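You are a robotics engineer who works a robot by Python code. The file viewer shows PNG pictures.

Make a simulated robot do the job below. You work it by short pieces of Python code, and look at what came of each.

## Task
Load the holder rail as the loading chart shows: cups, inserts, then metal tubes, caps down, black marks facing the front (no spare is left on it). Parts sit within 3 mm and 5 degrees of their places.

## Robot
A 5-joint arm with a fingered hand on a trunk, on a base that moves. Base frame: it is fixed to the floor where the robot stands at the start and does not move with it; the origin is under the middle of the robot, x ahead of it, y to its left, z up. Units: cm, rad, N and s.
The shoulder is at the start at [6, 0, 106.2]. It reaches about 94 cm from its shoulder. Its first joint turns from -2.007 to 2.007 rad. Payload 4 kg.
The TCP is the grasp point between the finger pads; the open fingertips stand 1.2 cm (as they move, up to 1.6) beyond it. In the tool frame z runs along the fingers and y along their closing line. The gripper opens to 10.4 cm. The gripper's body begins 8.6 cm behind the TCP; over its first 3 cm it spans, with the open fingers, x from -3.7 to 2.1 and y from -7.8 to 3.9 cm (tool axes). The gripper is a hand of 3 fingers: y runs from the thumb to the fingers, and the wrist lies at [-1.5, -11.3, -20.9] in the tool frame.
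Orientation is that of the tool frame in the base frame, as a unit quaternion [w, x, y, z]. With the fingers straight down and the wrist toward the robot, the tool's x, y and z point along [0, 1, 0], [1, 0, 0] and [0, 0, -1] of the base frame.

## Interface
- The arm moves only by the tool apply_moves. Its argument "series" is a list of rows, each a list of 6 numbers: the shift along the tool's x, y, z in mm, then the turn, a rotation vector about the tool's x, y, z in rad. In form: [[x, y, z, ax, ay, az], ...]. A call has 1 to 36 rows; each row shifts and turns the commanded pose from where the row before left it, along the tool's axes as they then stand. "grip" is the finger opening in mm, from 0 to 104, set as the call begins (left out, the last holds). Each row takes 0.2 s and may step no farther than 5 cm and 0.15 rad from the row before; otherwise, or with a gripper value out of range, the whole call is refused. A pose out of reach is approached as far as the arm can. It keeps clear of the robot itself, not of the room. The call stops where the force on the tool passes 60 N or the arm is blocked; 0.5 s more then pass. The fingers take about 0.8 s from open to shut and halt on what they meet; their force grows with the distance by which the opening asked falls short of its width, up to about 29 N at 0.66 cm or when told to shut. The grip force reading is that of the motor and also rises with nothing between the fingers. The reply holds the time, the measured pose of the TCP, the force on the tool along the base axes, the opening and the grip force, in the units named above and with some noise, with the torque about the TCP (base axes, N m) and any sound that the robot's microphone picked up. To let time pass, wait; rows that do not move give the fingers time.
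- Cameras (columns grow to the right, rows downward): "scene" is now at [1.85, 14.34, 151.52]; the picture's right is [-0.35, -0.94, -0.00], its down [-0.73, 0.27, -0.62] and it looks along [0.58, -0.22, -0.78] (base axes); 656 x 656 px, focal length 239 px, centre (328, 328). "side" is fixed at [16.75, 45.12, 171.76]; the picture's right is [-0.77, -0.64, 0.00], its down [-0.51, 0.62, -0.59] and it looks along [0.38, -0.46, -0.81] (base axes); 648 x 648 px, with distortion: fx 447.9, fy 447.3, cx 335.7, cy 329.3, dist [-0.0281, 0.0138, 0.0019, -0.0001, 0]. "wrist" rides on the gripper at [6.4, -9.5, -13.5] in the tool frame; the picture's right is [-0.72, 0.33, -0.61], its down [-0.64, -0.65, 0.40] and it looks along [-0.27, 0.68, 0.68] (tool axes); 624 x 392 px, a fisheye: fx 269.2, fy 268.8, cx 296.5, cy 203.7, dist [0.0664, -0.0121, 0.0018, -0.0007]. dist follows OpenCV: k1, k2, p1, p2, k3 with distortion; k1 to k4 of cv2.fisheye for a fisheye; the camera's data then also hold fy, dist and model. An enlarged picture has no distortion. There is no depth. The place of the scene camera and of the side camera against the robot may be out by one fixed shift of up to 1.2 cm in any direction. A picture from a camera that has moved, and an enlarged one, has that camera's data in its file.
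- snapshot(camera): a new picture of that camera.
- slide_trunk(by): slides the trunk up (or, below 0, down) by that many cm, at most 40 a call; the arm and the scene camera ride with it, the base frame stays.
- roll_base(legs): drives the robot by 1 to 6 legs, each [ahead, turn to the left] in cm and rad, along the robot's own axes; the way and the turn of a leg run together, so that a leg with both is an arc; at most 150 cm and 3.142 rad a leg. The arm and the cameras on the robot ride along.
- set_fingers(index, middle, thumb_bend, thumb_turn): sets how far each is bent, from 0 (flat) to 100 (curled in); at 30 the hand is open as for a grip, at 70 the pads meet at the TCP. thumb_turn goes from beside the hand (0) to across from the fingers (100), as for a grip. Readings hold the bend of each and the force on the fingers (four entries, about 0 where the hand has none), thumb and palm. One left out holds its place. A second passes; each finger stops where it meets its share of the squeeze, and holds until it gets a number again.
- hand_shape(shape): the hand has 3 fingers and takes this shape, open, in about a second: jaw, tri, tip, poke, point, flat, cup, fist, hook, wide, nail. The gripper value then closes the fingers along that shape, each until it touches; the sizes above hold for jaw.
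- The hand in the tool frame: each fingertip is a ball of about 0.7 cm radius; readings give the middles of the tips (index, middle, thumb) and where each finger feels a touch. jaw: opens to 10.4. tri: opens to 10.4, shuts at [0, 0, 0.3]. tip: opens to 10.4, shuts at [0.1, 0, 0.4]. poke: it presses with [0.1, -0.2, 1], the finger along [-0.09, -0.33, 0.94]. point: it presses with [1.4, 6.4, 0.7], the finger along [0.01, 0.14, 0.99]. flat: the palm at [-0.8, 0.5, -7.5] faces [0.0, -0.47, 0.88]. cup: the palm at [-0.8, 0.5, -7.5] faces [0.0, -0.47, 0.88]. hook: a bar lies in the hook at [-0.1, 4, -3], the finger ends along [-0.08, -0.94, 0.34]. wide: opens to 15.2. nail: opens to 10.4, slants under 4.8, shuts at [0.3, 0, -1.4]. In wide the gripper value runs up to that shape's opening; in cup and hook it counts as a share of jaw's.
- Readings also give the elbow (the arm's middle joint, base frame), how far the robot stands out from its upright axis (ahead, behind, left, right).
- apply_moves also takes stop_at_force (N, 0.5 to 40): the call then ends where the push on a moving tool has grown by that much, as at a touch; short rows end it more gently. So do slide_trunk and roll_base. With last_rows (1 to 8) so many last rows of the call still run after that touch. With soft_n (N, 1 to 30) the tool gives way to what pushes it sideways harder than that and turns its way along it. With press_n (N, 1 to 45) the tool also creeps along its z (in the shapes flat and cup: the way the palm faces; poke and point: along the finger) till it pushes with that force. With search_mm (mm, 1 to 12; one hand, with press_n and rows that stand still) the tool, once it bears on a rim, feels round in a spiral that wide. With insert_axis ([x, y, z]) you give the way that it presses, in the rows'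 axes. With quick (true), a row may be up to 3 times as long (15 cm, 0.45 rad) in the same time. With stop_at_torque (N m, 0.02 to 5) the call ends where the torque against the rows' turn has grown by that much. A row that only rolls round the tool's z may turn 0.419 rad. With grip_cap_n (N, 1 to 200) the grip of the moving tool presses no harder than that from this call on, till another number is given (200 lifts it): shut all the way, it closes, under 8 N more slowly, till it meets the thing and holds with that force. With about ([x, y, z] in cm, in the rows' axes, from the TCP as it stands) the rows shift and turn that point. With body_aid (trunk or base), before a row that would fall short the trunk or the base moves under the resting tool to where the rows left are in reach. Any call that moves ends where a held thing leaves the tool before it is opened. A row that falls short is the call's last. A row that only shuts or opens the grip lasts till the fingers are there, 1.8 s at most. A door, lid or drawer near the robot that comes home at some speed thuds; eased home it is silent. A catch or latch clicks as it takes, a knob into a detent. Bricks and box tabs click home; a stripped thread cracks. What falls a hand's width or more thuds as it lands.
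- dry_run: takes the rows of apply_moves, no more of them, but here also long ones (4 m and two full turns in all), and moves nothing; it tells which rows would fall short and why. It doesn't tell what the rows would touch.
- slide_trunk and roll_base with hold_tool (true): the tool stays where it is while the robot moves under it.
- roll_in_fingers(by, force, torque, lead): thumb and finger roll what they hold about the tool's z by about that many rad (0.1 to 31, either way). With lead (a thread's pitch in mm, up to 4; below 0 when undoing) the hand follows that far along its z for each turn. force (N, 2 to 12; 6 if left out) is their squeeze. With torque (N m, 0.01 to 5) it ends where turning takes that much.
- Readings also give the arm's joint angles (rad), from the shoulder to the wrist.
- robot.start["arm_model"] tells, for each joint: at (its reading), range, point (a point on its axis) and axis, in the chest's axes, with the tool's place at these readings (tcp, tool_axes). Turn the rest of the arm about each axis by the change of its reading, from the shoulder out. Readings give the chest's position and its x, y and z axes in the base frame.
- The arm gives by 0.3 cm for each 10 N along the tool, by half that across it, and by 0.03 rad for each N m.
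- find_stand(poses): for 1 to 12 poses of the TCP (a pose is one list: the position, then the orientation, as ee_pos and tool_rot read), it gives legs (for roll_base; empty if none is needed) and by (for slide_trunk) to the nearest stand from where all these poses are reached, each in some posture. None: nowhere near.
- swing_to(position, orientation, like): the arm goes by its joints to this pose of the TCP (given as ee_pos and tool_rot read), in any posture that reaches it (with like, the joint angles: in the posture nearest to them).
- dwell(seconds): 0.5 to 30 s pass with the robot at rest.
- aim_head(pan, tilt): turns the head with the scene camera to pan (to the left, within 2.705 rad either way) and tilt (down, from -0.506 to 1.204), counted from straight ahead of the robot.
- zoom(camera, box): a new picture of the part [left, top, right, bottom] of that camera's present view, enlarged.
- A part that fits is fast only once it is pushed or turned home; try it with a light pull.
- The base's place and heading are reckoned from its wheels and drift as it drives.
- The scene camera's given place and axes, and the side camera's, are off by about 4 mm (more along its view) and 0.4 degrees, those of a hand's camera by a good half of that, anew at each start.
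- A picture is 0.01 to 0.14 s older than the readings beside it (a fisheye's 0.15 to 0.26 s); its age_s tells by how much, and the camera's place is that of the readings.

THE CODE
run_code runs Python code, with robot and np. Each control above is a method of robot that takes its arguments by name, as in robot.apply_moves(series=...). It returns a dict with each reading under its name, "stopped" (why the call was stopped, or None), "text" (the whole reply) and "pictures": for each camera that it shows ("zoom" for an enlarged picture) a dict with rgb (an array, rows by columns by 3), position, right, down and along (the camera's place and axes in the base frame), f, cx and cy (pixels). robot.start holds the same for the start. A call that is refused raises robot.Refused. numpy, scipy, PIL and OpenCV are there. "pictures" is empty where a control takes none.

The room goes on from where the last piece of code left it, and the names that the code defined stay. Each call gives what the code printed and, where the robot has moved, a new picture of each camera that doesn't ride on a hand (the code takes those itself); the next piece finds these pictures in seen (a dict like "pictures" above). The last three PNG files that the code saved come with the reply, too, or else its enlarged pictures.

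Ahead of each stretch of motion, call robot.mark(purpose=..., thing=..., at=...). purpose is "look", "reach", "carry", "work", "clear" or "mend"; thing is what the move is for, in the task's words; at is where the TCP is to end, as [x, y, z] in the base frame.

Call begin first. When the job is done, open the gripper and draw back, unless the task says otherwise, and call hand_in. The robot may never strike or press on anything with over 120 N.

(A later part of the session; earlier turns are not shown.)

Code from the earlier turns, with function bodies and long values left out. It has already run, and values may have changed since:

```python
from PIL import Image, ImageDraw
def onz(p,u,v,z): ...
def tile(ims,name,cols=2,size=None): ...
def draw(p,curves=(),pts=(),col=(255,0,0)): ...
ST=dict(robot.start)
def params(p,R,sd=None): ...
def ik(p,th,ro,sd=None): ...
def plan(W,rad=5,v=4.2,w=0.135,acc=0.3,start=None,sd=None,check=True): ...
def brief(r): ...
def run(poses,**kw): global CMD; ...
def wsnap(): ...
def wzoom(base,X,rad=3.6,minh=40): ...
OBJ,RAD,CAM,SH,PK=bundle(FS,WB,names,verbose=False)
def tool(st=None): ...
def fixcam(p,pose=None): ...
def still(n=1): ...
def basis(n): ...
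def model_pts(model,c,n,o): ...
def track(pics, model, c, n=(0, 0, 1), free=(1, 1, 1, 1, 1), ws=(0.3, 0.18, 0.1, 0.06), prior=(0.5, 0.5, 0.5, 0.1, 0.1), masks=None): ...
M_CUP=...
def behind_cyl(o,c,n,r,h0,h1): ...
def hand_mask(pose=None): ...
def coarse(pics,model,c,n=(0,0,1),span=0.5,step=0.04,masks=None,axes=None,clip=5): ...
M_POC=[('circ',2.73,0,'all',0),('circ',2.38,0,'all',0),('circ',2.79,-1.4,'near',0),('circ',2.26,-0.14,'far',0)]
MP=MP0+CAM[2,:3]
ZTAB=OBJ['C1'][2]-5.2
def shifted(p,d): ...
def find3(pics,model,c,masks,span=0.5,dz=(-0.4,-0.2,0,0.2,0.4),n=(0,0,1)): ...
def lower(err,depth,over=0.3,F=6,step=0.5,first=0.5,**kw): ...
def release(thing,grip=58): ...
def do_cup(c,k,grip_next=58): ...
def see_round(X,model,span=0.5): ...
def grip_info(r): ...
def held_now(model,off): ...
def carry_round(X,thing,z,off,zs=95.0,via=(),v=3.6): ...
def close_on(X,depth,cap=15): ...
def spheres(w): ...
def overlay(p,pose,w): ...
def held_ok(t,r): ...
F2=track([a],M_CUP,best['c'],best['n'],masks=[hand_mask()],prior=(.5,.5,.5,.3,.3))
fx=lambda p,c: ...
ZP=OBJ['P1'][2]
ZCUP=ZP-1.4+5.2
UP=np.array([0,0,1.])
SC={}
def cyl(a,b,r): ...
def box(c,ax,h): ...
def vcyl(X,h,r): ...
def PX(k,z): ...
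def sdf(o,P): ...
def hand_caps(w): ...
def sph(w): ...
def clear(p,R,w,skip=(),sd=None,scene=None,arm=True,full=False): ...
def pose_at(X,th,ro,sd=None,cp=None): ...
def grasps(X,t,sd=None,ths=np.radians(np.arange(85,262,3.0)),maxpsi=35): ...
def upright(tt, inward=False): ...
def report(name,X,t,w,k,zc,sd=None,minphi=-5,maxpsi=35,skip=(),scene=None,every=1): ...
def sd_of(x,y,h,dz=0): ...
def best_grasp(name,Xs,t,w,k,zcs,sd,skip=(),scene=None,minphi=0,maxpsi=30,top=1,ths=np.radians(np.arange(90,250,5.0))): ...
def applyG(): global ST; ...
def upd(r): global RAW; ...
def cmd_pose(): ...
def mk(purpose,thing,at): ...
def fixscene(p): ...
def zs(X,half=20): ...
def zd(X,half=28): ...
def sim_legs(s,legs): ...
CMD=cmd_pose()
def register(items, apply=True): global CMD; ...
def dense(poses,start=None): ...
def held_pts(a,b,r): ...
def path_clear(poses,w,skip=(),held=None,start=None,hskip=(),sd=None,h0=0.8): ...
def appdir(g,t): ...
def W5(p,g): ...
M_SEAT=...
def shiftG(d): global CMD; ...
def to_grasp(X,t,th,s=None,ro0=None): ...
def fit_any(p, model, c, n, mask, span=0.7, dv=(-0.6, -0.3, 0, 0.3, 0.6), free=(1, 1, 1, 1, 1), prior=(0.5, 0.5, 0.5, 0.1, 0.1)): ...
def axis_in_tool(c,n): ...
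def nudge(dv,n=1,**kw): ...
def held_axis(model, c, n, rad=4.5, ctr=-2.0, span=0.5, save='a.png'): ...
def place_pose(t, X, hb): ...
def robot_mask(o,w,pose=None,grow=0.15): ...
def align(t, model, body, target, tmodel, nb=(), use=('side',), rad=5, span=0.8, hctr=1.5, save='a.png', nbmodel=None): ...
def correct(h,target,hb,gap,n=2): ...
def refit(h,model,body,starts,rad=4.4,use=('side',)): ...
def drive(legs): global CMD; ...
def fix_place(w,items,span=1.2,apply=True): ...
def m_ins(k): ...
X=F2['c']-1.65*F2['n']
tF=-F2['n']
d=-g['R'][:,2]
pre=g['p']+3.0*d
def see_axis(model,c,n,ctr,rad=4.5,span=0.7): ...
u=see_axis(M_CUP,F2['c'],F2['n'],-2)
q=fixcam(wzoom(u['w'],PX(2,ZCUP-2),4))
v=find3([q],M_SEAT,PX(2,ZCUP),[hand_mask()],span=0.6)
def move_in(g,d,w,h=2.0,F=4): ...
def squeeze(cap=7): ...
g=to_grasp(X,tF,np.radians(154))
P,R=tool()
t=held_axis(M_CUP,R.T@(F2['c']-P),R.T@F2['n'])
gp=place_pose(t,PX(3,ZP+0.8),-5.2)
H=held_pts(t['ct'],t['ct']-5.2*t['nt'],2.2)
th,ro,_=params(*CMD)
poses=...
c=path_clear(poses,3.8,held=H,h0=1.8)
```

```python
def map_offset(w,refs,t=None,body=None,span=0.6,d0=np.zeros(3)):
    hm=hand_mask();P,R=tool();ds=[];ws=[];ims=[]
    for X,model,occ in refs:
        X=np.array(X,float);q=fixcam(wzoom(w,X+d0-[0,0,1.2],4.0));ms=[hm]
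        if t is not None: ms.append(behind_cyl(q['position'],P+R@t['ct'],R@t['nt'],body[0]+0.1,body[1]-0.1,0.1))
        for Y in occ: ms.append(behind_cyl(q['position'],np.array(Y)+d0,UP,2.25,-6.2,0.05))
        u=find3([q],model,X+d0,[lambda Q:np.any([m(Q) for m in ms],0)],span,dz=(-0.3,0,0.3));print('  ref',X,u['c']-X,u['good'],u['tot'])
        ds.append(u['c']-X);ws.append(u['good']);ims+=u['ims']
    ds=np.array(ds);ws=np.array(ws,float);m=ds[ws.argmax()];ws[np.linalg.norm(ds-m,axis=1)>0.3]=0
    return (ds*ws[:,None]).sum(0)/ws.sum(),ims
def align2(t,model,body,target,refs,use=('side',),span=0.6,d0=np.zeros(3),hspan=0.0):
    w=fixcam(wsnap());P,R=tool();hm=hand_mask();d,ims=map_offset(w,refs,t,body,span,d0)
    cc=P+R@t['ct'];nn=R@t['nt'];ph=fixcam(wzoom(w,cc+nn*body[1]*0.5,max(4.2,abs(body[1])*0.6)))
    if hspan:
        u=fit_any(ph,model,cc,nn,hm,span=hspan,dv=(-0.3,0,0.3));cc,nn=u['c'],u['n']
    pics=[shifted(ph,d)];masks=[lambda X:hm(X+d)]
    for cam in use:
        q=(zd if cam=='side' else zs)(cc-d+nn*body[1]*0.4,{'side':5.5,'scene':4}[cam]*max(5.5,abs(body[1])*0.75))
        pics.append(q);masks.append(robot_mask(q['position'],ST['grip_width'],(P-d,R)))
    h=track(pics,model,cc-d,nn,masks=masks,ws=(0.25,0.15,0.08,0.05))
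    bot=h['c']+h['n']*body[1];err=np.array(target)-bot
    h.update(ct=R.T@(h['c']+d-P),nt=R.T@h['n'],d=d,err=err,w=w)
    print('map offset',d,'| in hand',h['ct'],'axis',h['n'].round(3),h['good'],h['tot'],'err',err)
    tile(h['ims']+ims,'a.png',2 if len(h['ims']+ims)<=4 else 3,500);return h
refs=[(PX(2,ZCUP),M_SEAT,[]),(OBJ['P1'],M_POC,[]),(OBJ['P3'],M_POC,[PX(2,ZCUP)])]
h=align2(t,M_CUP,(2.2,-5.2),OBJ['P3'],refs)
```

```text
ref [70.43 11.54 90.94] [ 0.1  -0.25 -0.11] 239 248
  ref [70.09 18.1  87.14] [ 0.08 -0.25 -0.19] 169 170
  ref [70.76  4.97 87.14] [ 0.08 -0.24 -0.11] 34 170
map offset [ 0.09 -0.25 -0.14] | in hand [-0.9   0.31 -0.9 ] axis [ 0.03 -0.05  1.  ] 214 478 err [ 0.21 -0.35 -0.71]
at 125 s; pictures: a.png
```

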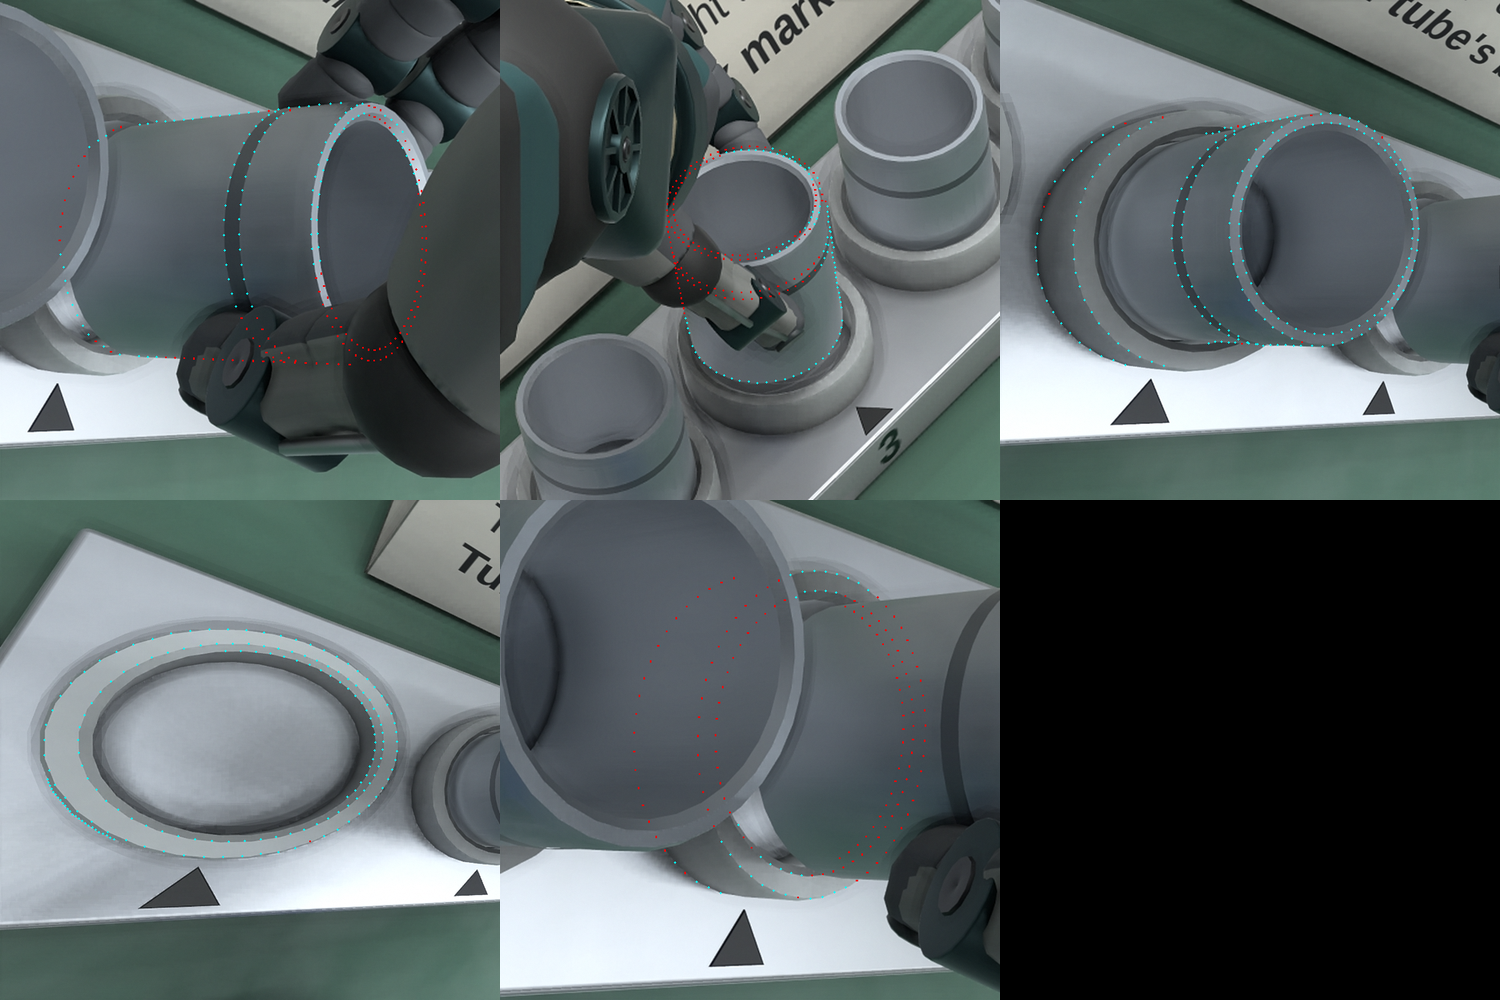

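```python
def align2(t,model,body,target,refs,use=('side',),span=0.6,d0=np.zeros(3),hspan=0.0):
    w=fixcam(wsnap());P,R=tool();hm=hand_mask();d,ims=map_offset(w,refs,t,body,span,d0)
    cc=P+R@t['ct'];nn=R@t['nt'];ph=fixcam(wzoom(w,cc+nn*body[1]*0.5,max(4.2,abs(body[1])*0.6)))
    u=track(ph,model,cc,nn,masks=[hm],ws=(0.12,0.08,0.05))
    if hspan:
        u2=fit_any(ph,model,cc,nn,hm,span=hspan,dv=(-0.3,0,0.3))
        if u2['good']>u['good']: u=u2
    h=u;h['c']=h['c']-d
    if use:
        pics=[shifted(ph,d)];masks=[lambda X:hm(X+d)]
        for cam in use:
            q=(zd if cam=='side' else zs)(h['c']+nn*body[1]*0.4,{'side':5.5,'scene':4}[cam]*max(5.5,abs(body[1])*0.75))
            pics.append(q);masks.append(robot_mask(q['position'],ST['grip_width'],(P-d,R)))
        print('  hand camera alone: axis',u['n'].round(3),u['good'],'err',np.array(target)-u['c']-u['n']*body[1])
        h=track(pics,model,u['c'],u['n'],masks=masks,ws=(0.1,0.07,0.05))
    bot=h['c']+h['n']*body[1];err=np.array(target)-bot
    h.update(ct=R.T@(h['c']+d-P),nt=R.T@h['n'],d=d,err=err,w=w)
    print('map offset',d,'| in hand',h['ct'],'axis',h['n'].round(3),h['good'],h['tot'],'err',err)
    tile(h['ims']+ims,'a.png',2 if len(h['ims']+ims)<=4 else 3,500);return h
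h=align2(t,M_CUP,(2.2,-5.2),OBJ['P3'],refs[:2])
correct(h,OBJ['P3'],-5.2,0.4)
h=align2(h,M_CUP,(2.2,-5.2),OBJ['P3'],refs[:2],d0=h['d'],span=0.4)
```

```text
ref [70.43 11.54 90.94] [ 0.1  -0.25 -0.11] 236 248
  ref [70.09 18.1  87.14] [ 0.08 -0.25 -0.19] 169 170
  hand camera alone: axis [0.02 0.01 1.  ] 131 err [ 0.21 -0.35 -0.97]
map offset [ 0.09 -0.25 -0.14] | in hand [-0.84  0.15 -1.18] axis [0.01 0.01 1.  ] 217 478 err [ 0.2  -0.31 -0.94]
t 126.4 stop None p [72.51, 6.38, 91.2] F [-0.8, 0.9, -0.3] T [-0.01, 0.04, -0.02] w 3.7 gf 7.1
  ref [70.43 11.54 90.94] [ 0.25 -0.2   0.1 ] 237 248
  ref [70.09 18.1  87.14] [ 0.26 -0.18  0.06] 163 170
  hand camera alone: axis [0. 0. 1.] 128 err [ 0.02 -0.01 -0.22]
map offset [ 0.25 -0.19  0.09] | in hand [-0.82  0.14 -1.2 ] axis [-0.01 -0.01  1.  ] 251 478 err [-0.01 -0.03 -0.19]
at 126 s; pictures: scene, side, a.png
```

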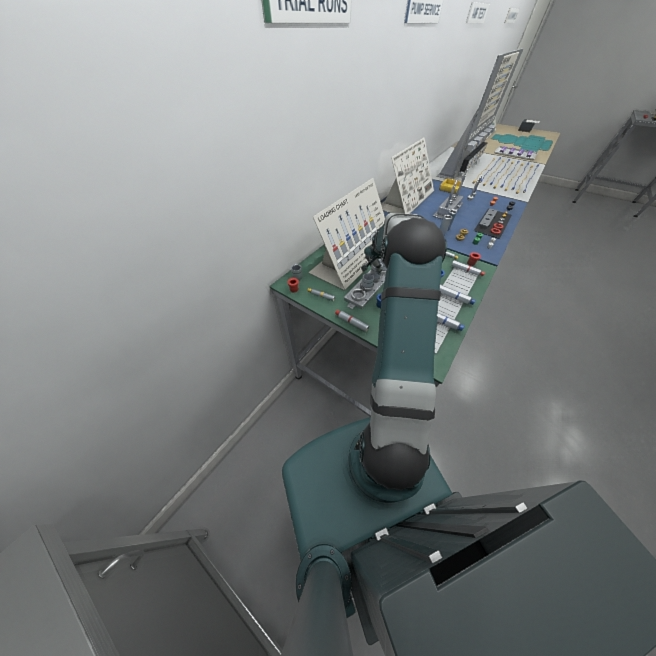

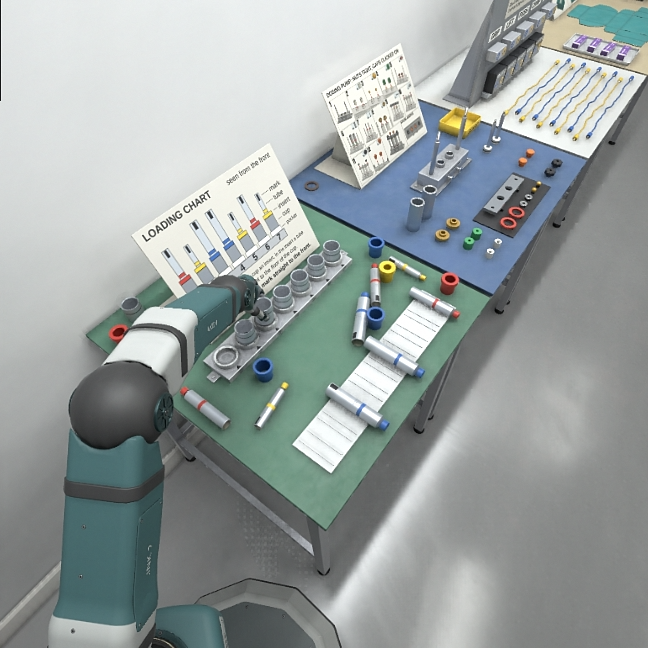

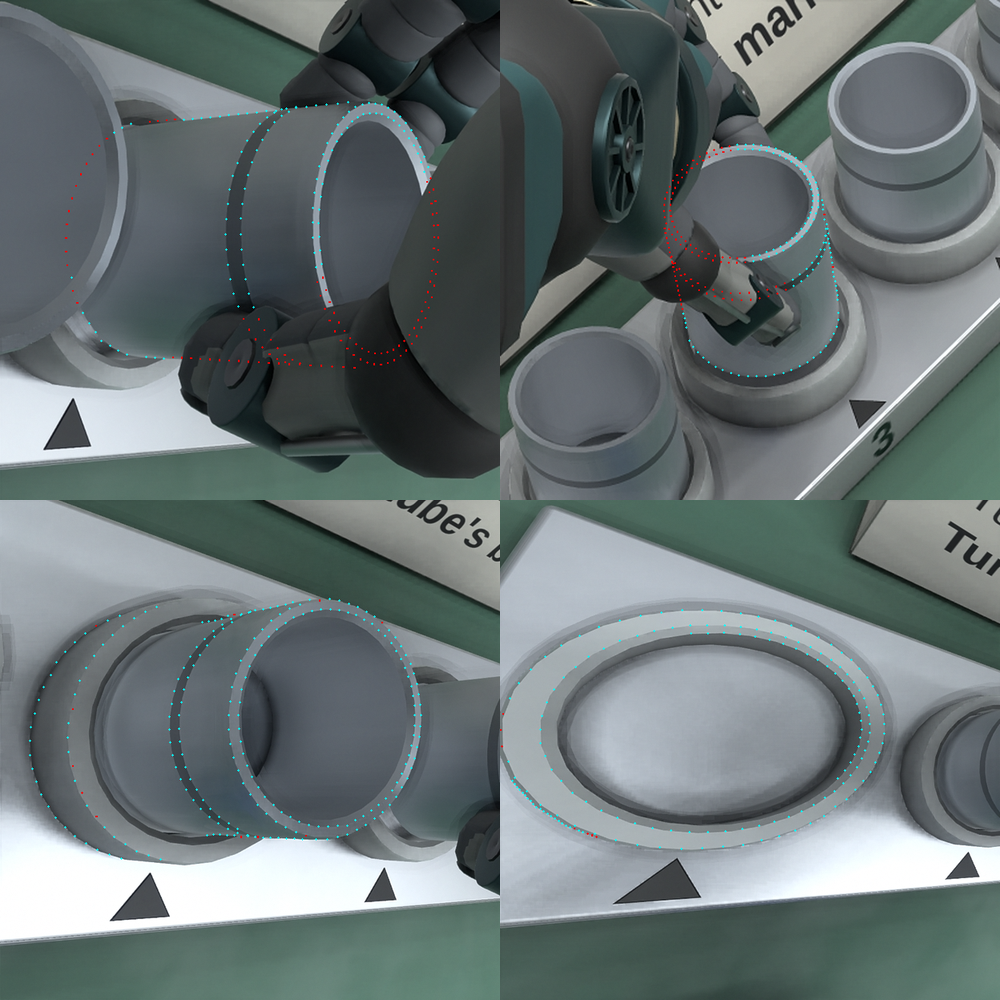

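```python
def seat2(h,depth,F=3.5,tol=0.35,over=0.15,step=0.45):
    z0=tool()[0][2];r=lower(h['err'],depth,over=over,F=F,first=min(0.3,max(0.1,-h['err'][2]-0.05)),step=step);grip_info(r)
    if z0-tool()[0][2]<-h['err'][2]+depth-tol: raise Exception('not down')
seat2(h,1.4);shiftG(-h['d']*[1,1,0])
release('cup in pocket 3',54);SC['cup3']=vcyl(PX(3,ZCUP),5.2,2.2)
def lean_tt(a): return np.array([np.sin(np.radians(a)),0,np.cos(np.radians(a))])
def lean_table(name,X,k,zc,w,w2,leans=range(-30,31,5),sd=None,skip2=()):
    for a in leans:
        th,ro=upright(lean_tt(a));p,R=pose_at(X,th,ro,sd);p2,R2=pose_at(PX(k,zc),th,ro,sd)
        print(a,np.degrees([th,ro]).round(),'pick',clear(p,R,w,(name,),sd),'| place',clear(p2,R2,w2,(name,'P%d'%k,'cup%d'%k)+tuple(skip2),sd))
lean_table('C7',OBJ['C7']-[0,0,1.3],1,ZCUP-1.3,5.4,5.1)
```

```text
t 127.7 stop None p [72.29, 6.41, 89.55] F [-0.4, 0.1, 1.1] T [-0.01, -0.04, -0.02] w 3.7 gf 7.6
went down 1.51 of 1.59
[[0.69, 2.51, 0.39], [-1.07, 2.5, 0.42], [-0.01, -2.8, 0.31]] [4.3, 2.2, 0.1, 0.0, 7.0, 0.1] [[0.67, 2.01, 0.36], [-0.92, 2.0, 0.25], [0.09, -2.18, 0.34]]
t 128.8 stop None p [72.28, 6.48, 89.5] F [-0.1, -0.2, 0.3] T [-0.03, -0.04, 0.0] w 5.37 gf 0.1
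-30 [134.  44.] pick (0.71, 'IR1', (0.0, -4.0, -1.4)) | place (-0.23, 'cup2', (0.8, 4.2, -1.2))
-25 [136.  38.] pick (0.76, 'IR1', (0.0, -4.0, -1.4)) | place (-0.25, 'cup2', (-1.3, 4.2, -1.2))
-20 [139.  31.] pick (0.81, 'IR1', (0.0, -4.0, -1.4)) | place (-0.55, 'cup2', (-1.3, 4.2, -1.2))
-15 [140.  24.] pick (0.87, 'IR1', (0.0, -4.0, -1.4)) | place (-0.74, 'cup2', (-1.3, 4.2, -1.2))
-10 [142.  16.] pick (0.96, 'IR1', (0.0, -4.0, -1.4)) | place (-0.74, 'cup2', (-1.3, 4.2, -1.2))
-5 [143.   8.] pick (0.95, 'wall', (1.1, 4.7, -3.7)) | place (-0.49, 'cup2', (-1.3, 4.2, -1.2))
0 [143.   0.] pick (0.46, 'wall', (1.1, 4.7, -3.7)) | place (-0.04, 'cup2', (-1.3, 4.2, -1.2))
5 [143.  -8.] pick (0.11, 'wall', (1.1, 4.7, -3.7)) | place (0.52, 'cup2', (-1.3, 4.2, -1.2))
10 [142. -16.] pick (-0.09, 'wall', (1.1, 4.7, -3.7)) | place (1.13, 'cup2', (-1.3, 4.2, -1.2))
15 [140. -24.] pick (-0.15, 'wall', (1.1, 4.7, -3.7)) | place (1.63, 'cup2', (-1.1, 3.3, 0.4))
20 [139. -31.] pick (-0.09, 'wall', (1.1, 4.7, -3.7)) | place (1.97, 'cup2', (-1.1, 3.3, 0.4))
25 [136. -38.] pick (0.06, 'wall', (1.1, 4.7, -3.7)) | place (2.3, 'cup2', (-1.1, 3.3, 0.4))
30 [134. -44.] pick (0.27, 'wall', (1.1, 4.7, -3.7)) | place (2.6, 'cup2', (-1.1, 3.3, 0.4))
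at 129 s; pictures: scene, side
```

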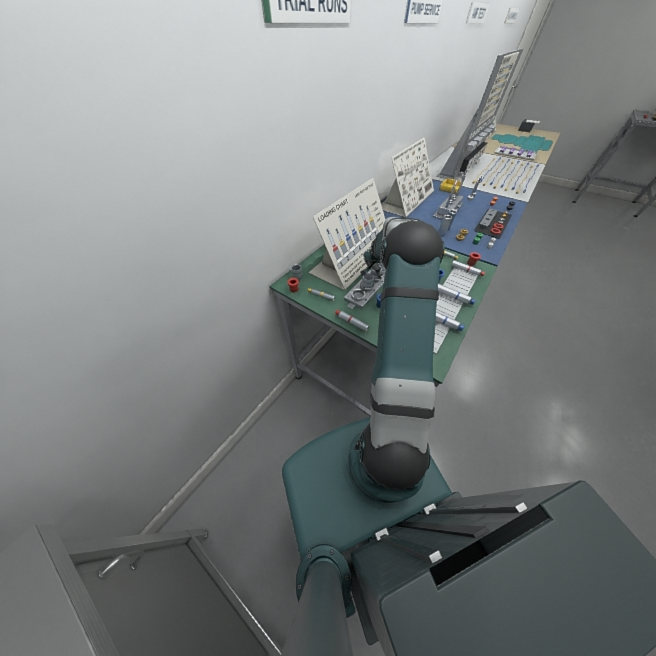

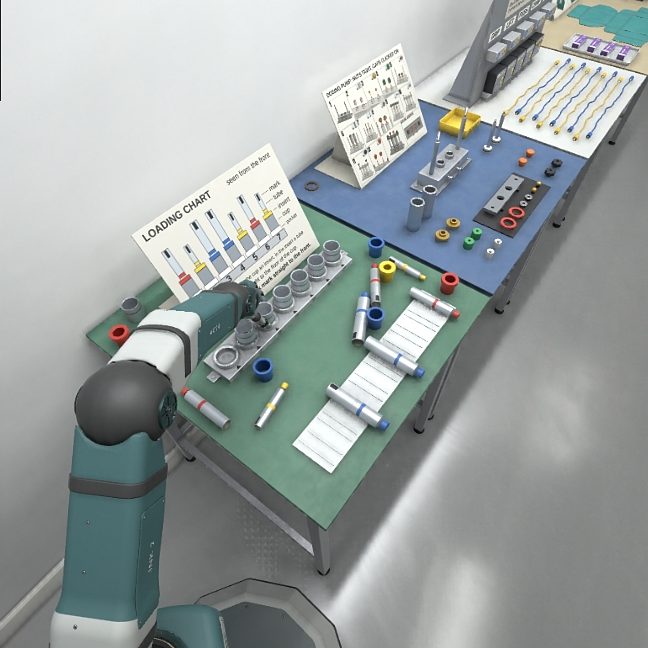

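```python
def gpose(X,a):
    th,ro=upright(lean_tt(a));p,R=pose_at(X,th,ro);return dict(p=p,R=R,th=th,ro=ro,q=ik(p,th,ro))
g=gpose(OBJ['C7']-[0,0,1.3],4);print(g['q'])
th,ro,_=params(*CMD);pre=g['p']+[-0.5,0.2,3.4]
poses=plan([[*(CMD[0]+[0,0,6]),th,ro],[80,26,96,g['th'],g['ro']],W5(pre+[-3,1,3.5],g),W5(pre,g)],rad=[(3,5),8,(5,2.5)])
c=path_clear(poses,5.4)
if c>0.3:
    mk('reach','cup at the back left',g['p']);r=run(poses)
    u=see_round(OBJ['C7'],M_CUP,span=0.8)
    Image.fromarray(u['w']['rgb']).resize((1248,784),Image.LANCZOS).save('w.png')
```

```text
[ 0.04  1.04  0.    0.95  0.    0.5  -0.12]
14 rows; clearance [('cup3', (0.41, (0.6, 3.4, 0.4), '1/45')), ('wall', (0.65, (1.1, 4.7, -3.7), '45/45')), ('chart', (1.35, (-1.3, 4.3, -1.2), '24/45')), ('C7', (1.44, (0.6, 3.4, 0.4), '45/45')), ('cup4', (1.58, (-1.1, 3.4, 0.4), '1/45')), ('cup2', (1.65, (0.0, -4.0, -1.4), '1/45'))]
t 132.0 stop None p [98.77, 25.76, 91.56] F [0.4, 0.5, 0.6] T [-0.03, -0.01, 0.02] w 5.39 gf 0.1
seen [98.   23.46 89.15] thought [97.9  23.42 89.12] 182 239
at 132 s; pictures: scene, side, a.png, w.png
```

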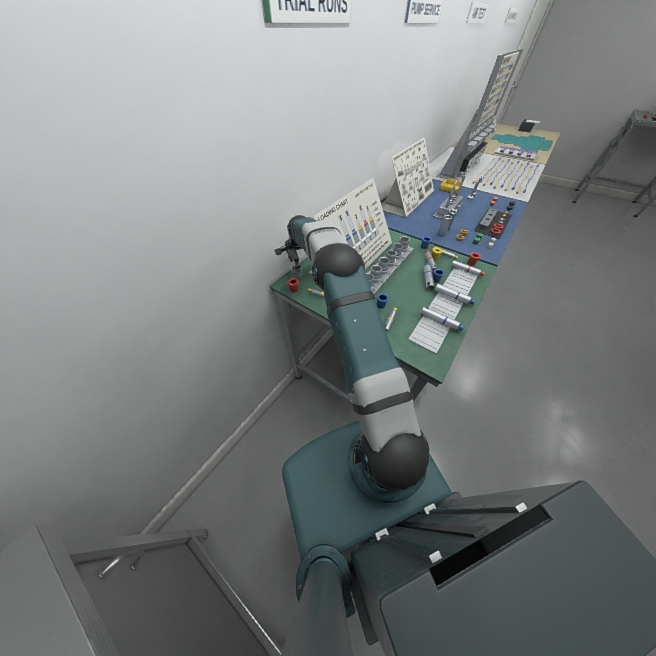

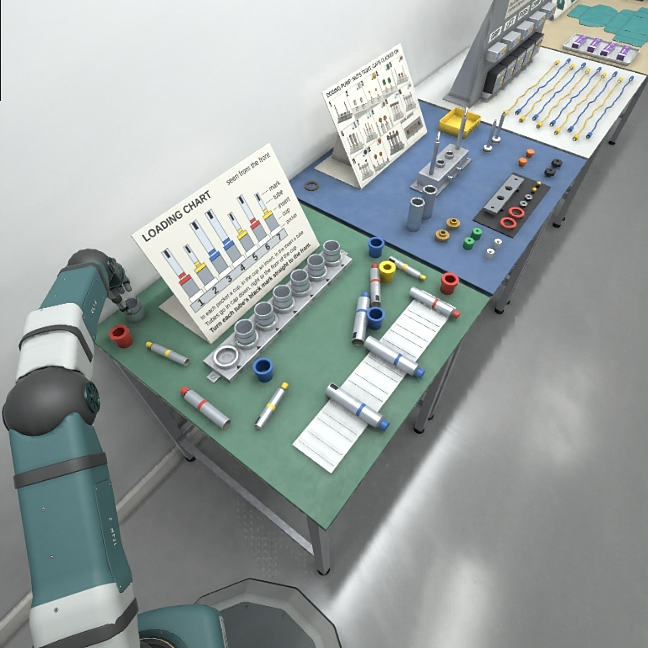

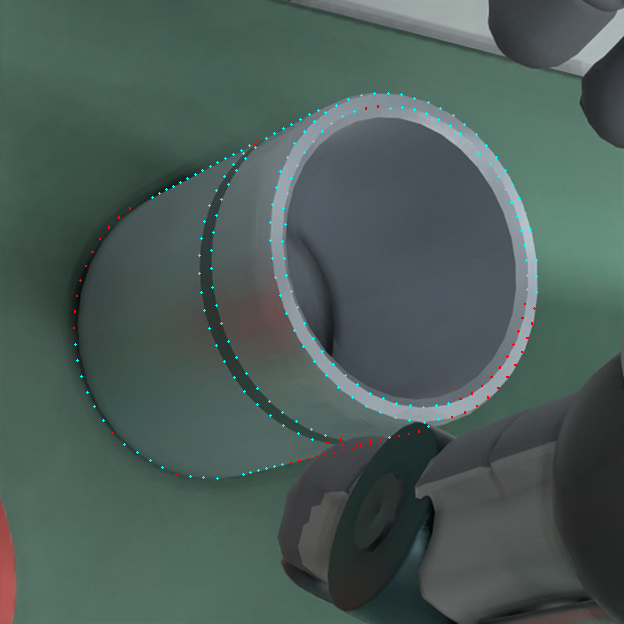

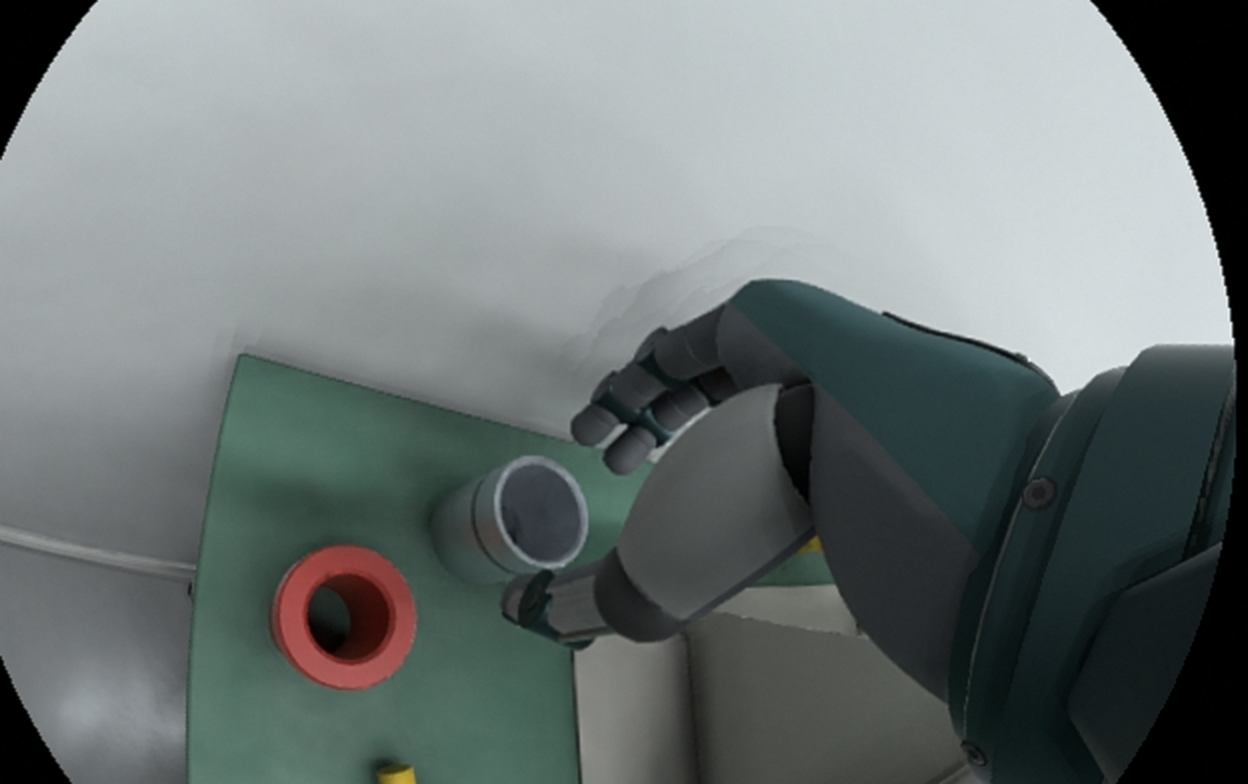

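```python
w=u['w'];a=fixcam(robot.zoom(camera='wrist',box=[355,235,455,335])['pictures']['zoom'])
b=fixcam(robot.zoom(camera='wrist',box=[280,192,480,392])['pictures']['zoom'])
tile([a,b],'a.png');BEH=[a,b]
for z in(ZTAB,ZTAB+2,ZTAB+4.4): print(onz(w,406,275,z))
for uv in((378,293),(416,293),(430,317),(343,318),(345,390),(288,330)): print(uv,onz(w,*uv,ZTAB+0.2))
```

```text
[100.78  -8.94  83.92]
[99.98 -4.71 85.92]
[99.01  0.37 88.32]
(378, 293) [97.21  1.41 84.12]
(416, 293) [ 97.64 -11.58  84.12]
(430, 317) [ 93.11 -16.61  84.12]
(343, 318) [93.86  9.64 84.12]
(345, 390) [85.6   9.99 84.12]
(288, 330) [92.7  17.91 84.12]
at 132 s; pictures: a.png
```

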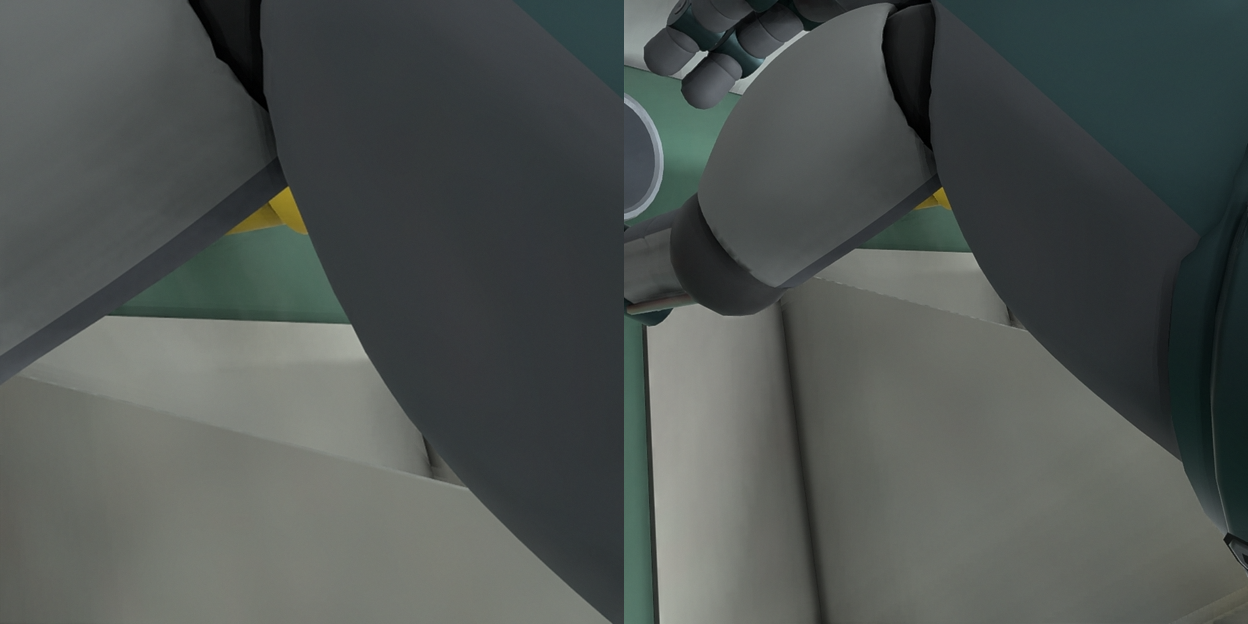

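```python
shiftG(OBJ['C7']-u['c'])
g=gpose(OBJ['C7']-[0,0,1.35],4);move_in(g,UP,5.4,h=2.2)
r=squeeze(7);P,R=tool()
t=held_axis(M_CUP,R.T@(OBJ['C7']-P),R.T@UP)
w=t['w'];a=fixcam(robot.zoom(camera='wrist',box=[355,215,475,335])['pictures']['zoom']);Image.fromarray(a['rgb']).save('b.png');BEH.append(a)
```

```text
5 rows; clearance [('wall', (0.17, (1.1, 4.7, -3.7), '3/5')), ('C7', (0.5, (0.6, 3.4, 0.4), '3/5')), ('IR1', (1.35, (0.0, -4.0, -1.4), '5/5')), ('table', (3.08, (0.6, 3.4, 0.4), '5/5')), ('chart', (4.62, (-1.5, -7.0, -15.1), '2/5'))]
t 133.8 stop None p [99.39, 25.27, 88.2] F [-0.1, -0.1, -0.7] T [-0.03, -0.01, 0.01] w 5.39 gf 0.0
t 135.1 stop None p [99.38, 25.28, 88.18] F [0.1, -0.7, 0.4] T [0.03, -0.02, -0.03] w 3.8 gf 6.1
[[0.65, 2.39, 0.37], [-1.07, 2.44, 0.42], [-0.02, -2.84, 0.32]] [3.2, 0.8, 0.0, 0.0, 4.1, 0.0] [[0.46, 1.9, 0.35], [-0.93, 1.96, 0.4], [-0.07, -2.28, 0.26]]
t 135.8 stop None p [99.38, 25.28, 88.21] F [0.1, -0.1, 0.5] T [-0.02, -0.03, 0.0] w 3.54 gf 6.3
[[0.62, 2.45, 0.37], [-1.07, 2.44, 0.42], [0.02, -2.78, 0.3]] [4.0, 1.8, 0.1, 0.0, 5.9, 0.0] [[0.4, 1.97, 0.47], [-0.88, 1.82, 0.45], [-0.09, -2.27, 0.22]]
axis through [-0.27  0.12  0.38] dir [-0.06 -0.   -1.  ] h -1.3 world [0.01 0.01 1.  ] 135 239
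at 136 s; pictures: scene, side, a.png, b.png
```

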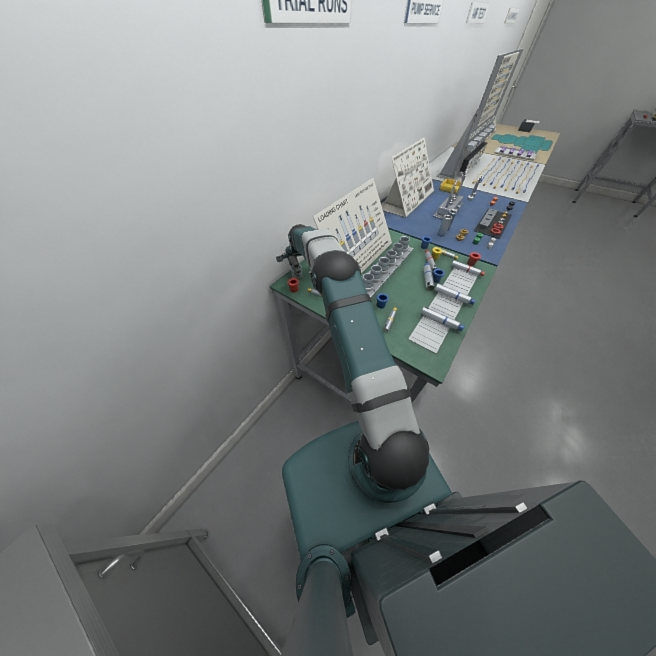

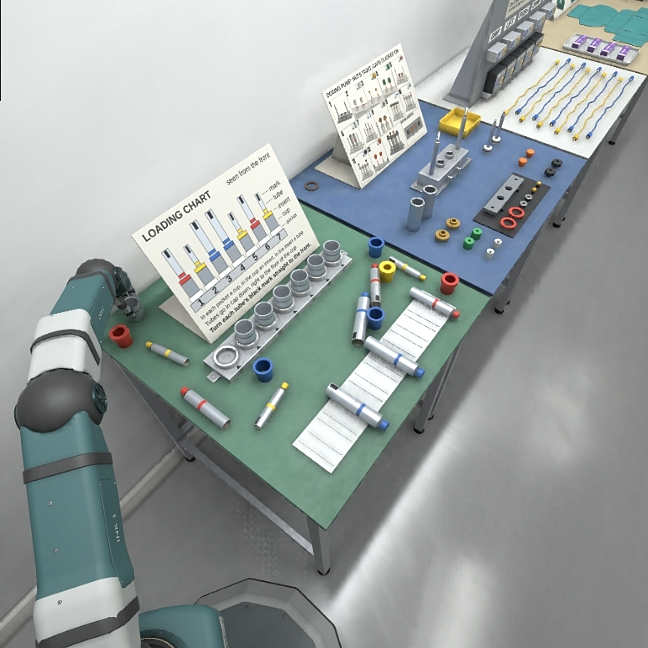

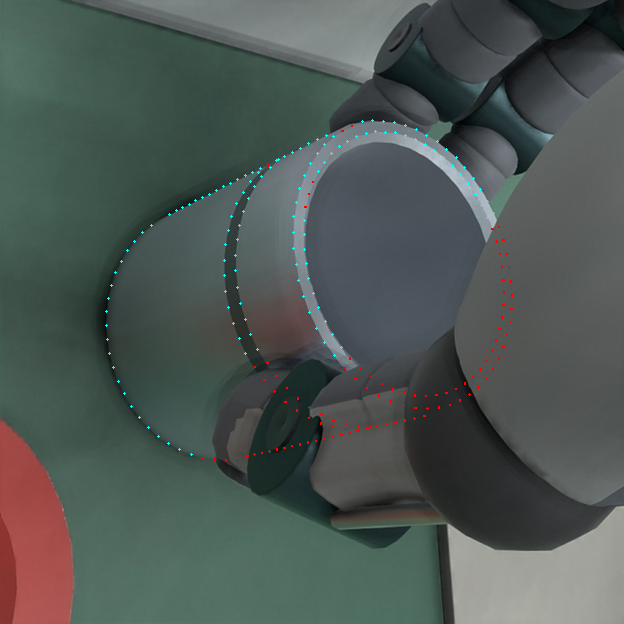

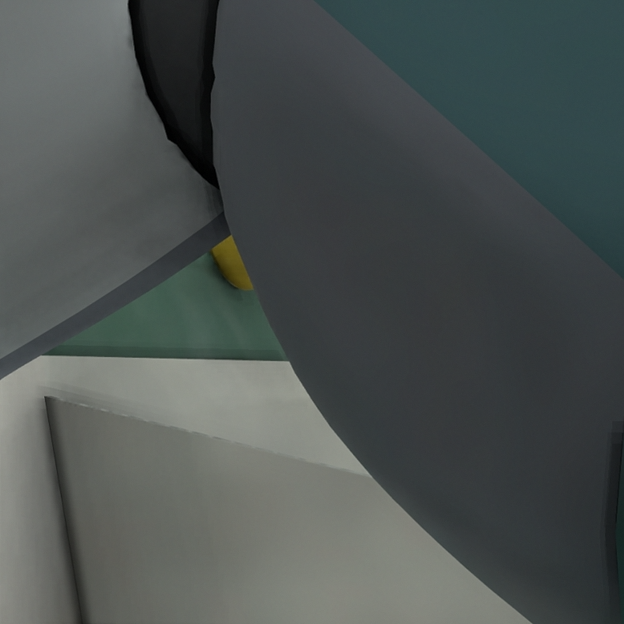

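```python
SC.pop('C7',None)
gp=place_pose(t,PX(1,ZP+0.7),-5.2);H=held_pts(t['ct'],t['ct']-5.2*t['nt'],2.2);th,ro,_=params(*CMD)
poses=plan([[*(CMD[0]+[-0.5,0.4,4.6]),th,ro],[77,24.5,93,gp['th'],gp['ro']],W5(gp['p']+[0,0,1.2],gp),W5(gp['p'],gp)],rad=[(2.2,4),5,(3,1.0)],v=2.8,acc=0.22)
c=path_clear(poses,3.7,held=H,h0=1.5)
if c>0.25:
    mk('carry','cup to pocket 1',gp['p']-[0,0,2.1]);r=run(poses);grip_info(r)
    if not r['stopped']: h=align2(t,M_CUP,(2.2,-5.2),OBJ['P1'],[(OBJ['P1'],M_POC,[])],hspan=0.4)
```

```text
16 rows; clearance [('wall', (0.53, (1.1, 4.4, -3.5), '1/36')), ('held-P1', (0.7, '36/36')), ('cup2', (1.49, (-1.1, 2.6, 0.4), '36/36')), ('held-table', (1.54, '2/36')), ('held-P2', (1.76, '36/36')), ('held-IR1', (1.86, '8/36'))]
t 139.5 stop None p [71.77, 19.81, 92.12] F [-0.1, 0.1, -0.6] T [0.01, -0.02, 0.0] w 3.59 gf 7.5
[[0.64, 2.4, 0.42], [-1.07, 2.44, 0.42], [0.02, -2.78, 0.3]] [4.7, 2.1, 0.0, 0.0, 6.6, 0.0] [[0.45, 2.0, 0.37], [-0.93, 1.93, 0.4], [-0.09, -2.24, 0.31]]
  ref [70.09 18.1  87.14] [-0.22  0.35  0.5 ] 63 170
  hand camera alone: axis [-0.01 -0.02  1.  ] 134 err [-0.22  0.03 -0.1 ]
map offset [-0.22  0.35  0.5 ] | in hand [-0.38  0.15 -0.9 ] axis [-0.01 -0.02  1.  ] 197 478 err [-0.22  0.04 -0.08]
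at 139 s; pictures: scene, side, a.png
```

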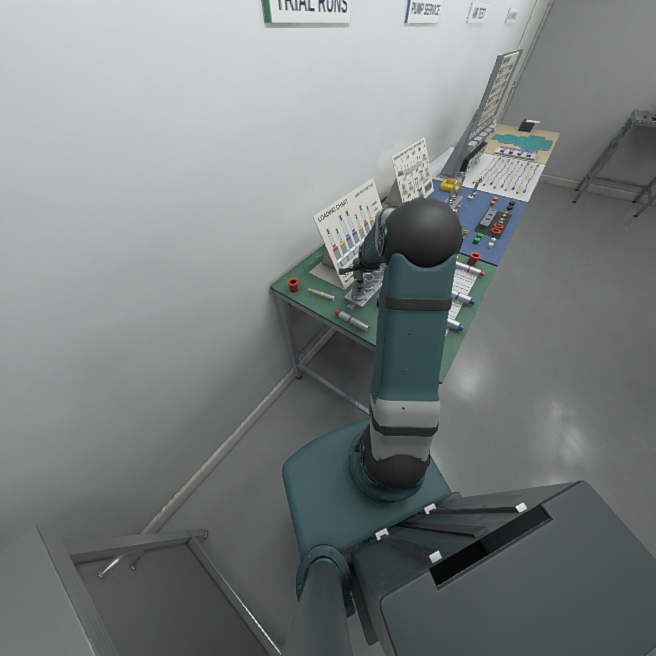

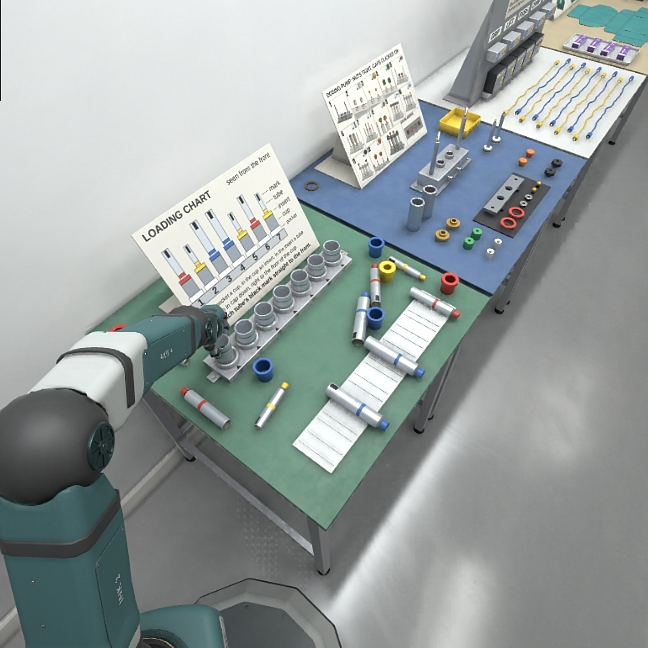

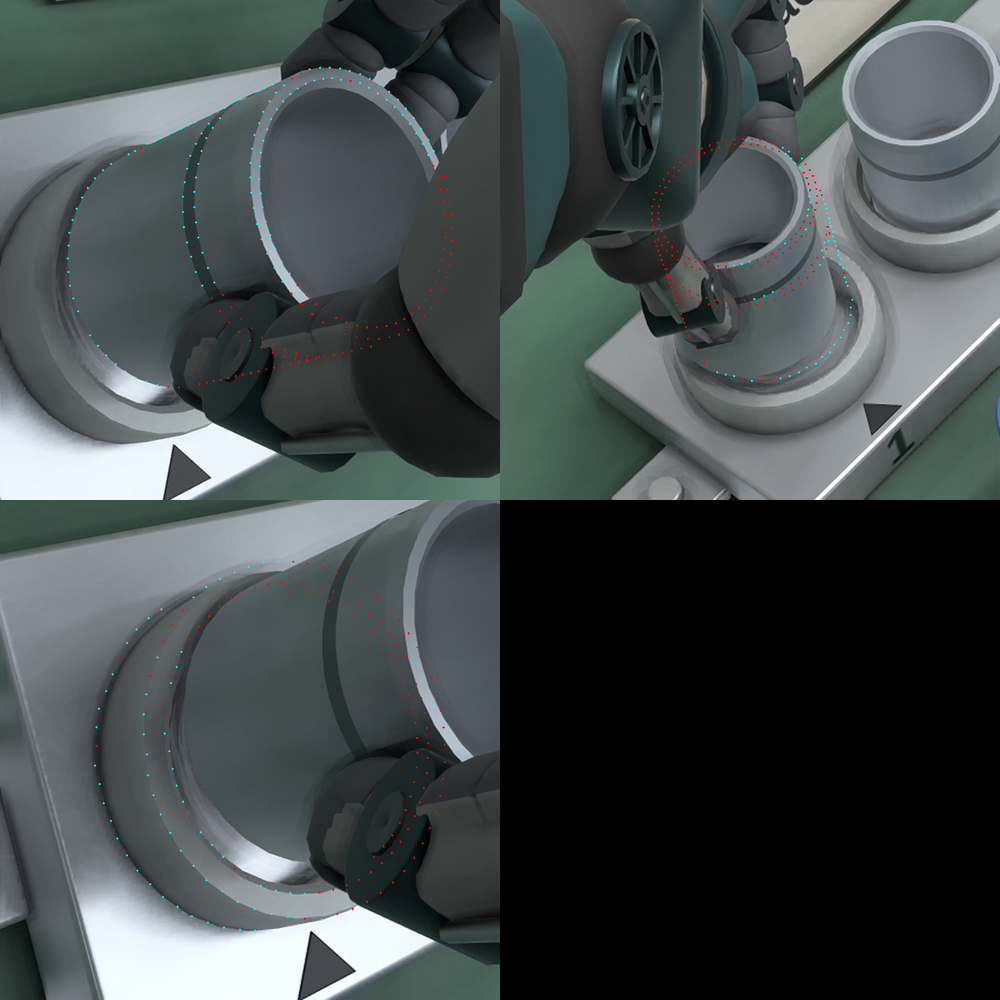

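```python
def cross_offset(h,model,body,ref,refmodel,cam='side',span=0.6):
    # offset of the hand from the map: the reference seen from the hand, crossed with the held thing seen from a fixed camera
    P,R=tool();cc=P+R@h['ct'];nn=R@h['nt'];o=P+R@MP
    v1=np.array(ref)+h['d']-o;v1/=np.linalg.norm(v1)
    q=(zd if cam=='side' else zs)(cc-h['d']+nn*body[1]*0.4,{'side':5.5,'scene':4}[cam]*max(5.5,abs(body[1])*0.75))
    m=robot_mask(q['position'],ST['grip_width'],(P-h['d'],R));e1,e2,v2=basis(cc-q['position'])
    c=coarse(q,model,cc-h['d'],nn,span=span,step=0.025,masks=[m],axes=(e1,e2));d2=cc-c
    x=np.linalg.lstsq(np.stack([v1,-v2],1),d2-h['d'],rcond=None)[0];a=h['d']+x[0]*v1;b=d2+x[1]*v2;d=(a+b)/2
    h=dict(h);h.update(c=cc-d,n=nn,d=d,err=h['err']+d-h['d']);print('crossed offset',d,'miss',np.linalg.norm(a-b).round(3),'err',h['err'])
    Image.fromarray(draw(q,[model_pts(model,cc-d,nn,q['position'])[0]])).save('b.png');return h
h=cross_offset(h,M_CUP,(2.2,-5.2),OBJ['P1'],M_POC)
```

```text
crossed offset [-0.21 -0.03 -0.08] miss 0.029 err [-0.21 -0.34 -0.67]
at 139 s; pictures: b.png
```

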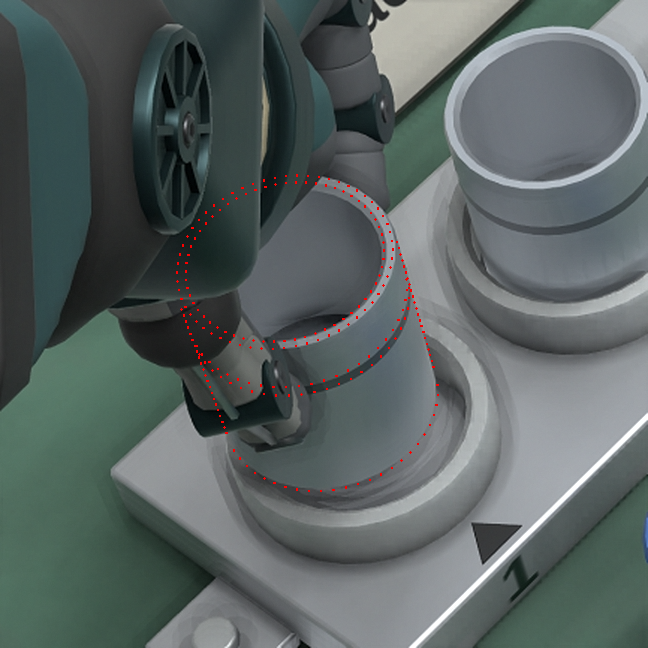

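```python
correct(h,OBJ['P1'],-5.2,0.35)
h=align2(h,M_CUP,(2.2,-5.2),OBJ['P1'],[(OBJ['P1'],M_POC,[])],use=(),d0=h['d'],span=0.35)
h=cross_offset(h,M_CUP,(2.2,-5.2),OBJ['P1'],M_POC)
```

```text
t 140.2 stop None p [71.66, 19.39, 91.94] F [-1.1, -0.2, -1.2] T [0.0, 0.0, 0.0] w 3.59 gf 6.8
  ref [70.09 18.1  87.14] [-0.16 -0.12  0.  ] 72 170
map offset [-0.16 -0.12  0.  ] | in hand [-0.38  0.12 -0.93] axis [-0.  0.  1.] 133 239 err [-0.07 -0.   -0.48]
crossed offset [-0.17 -0.04  0.11] miss 0.006 err [-0.08  0.07 -0.37]
at 140 s; pictures: scene, side, a.png, b.png
```

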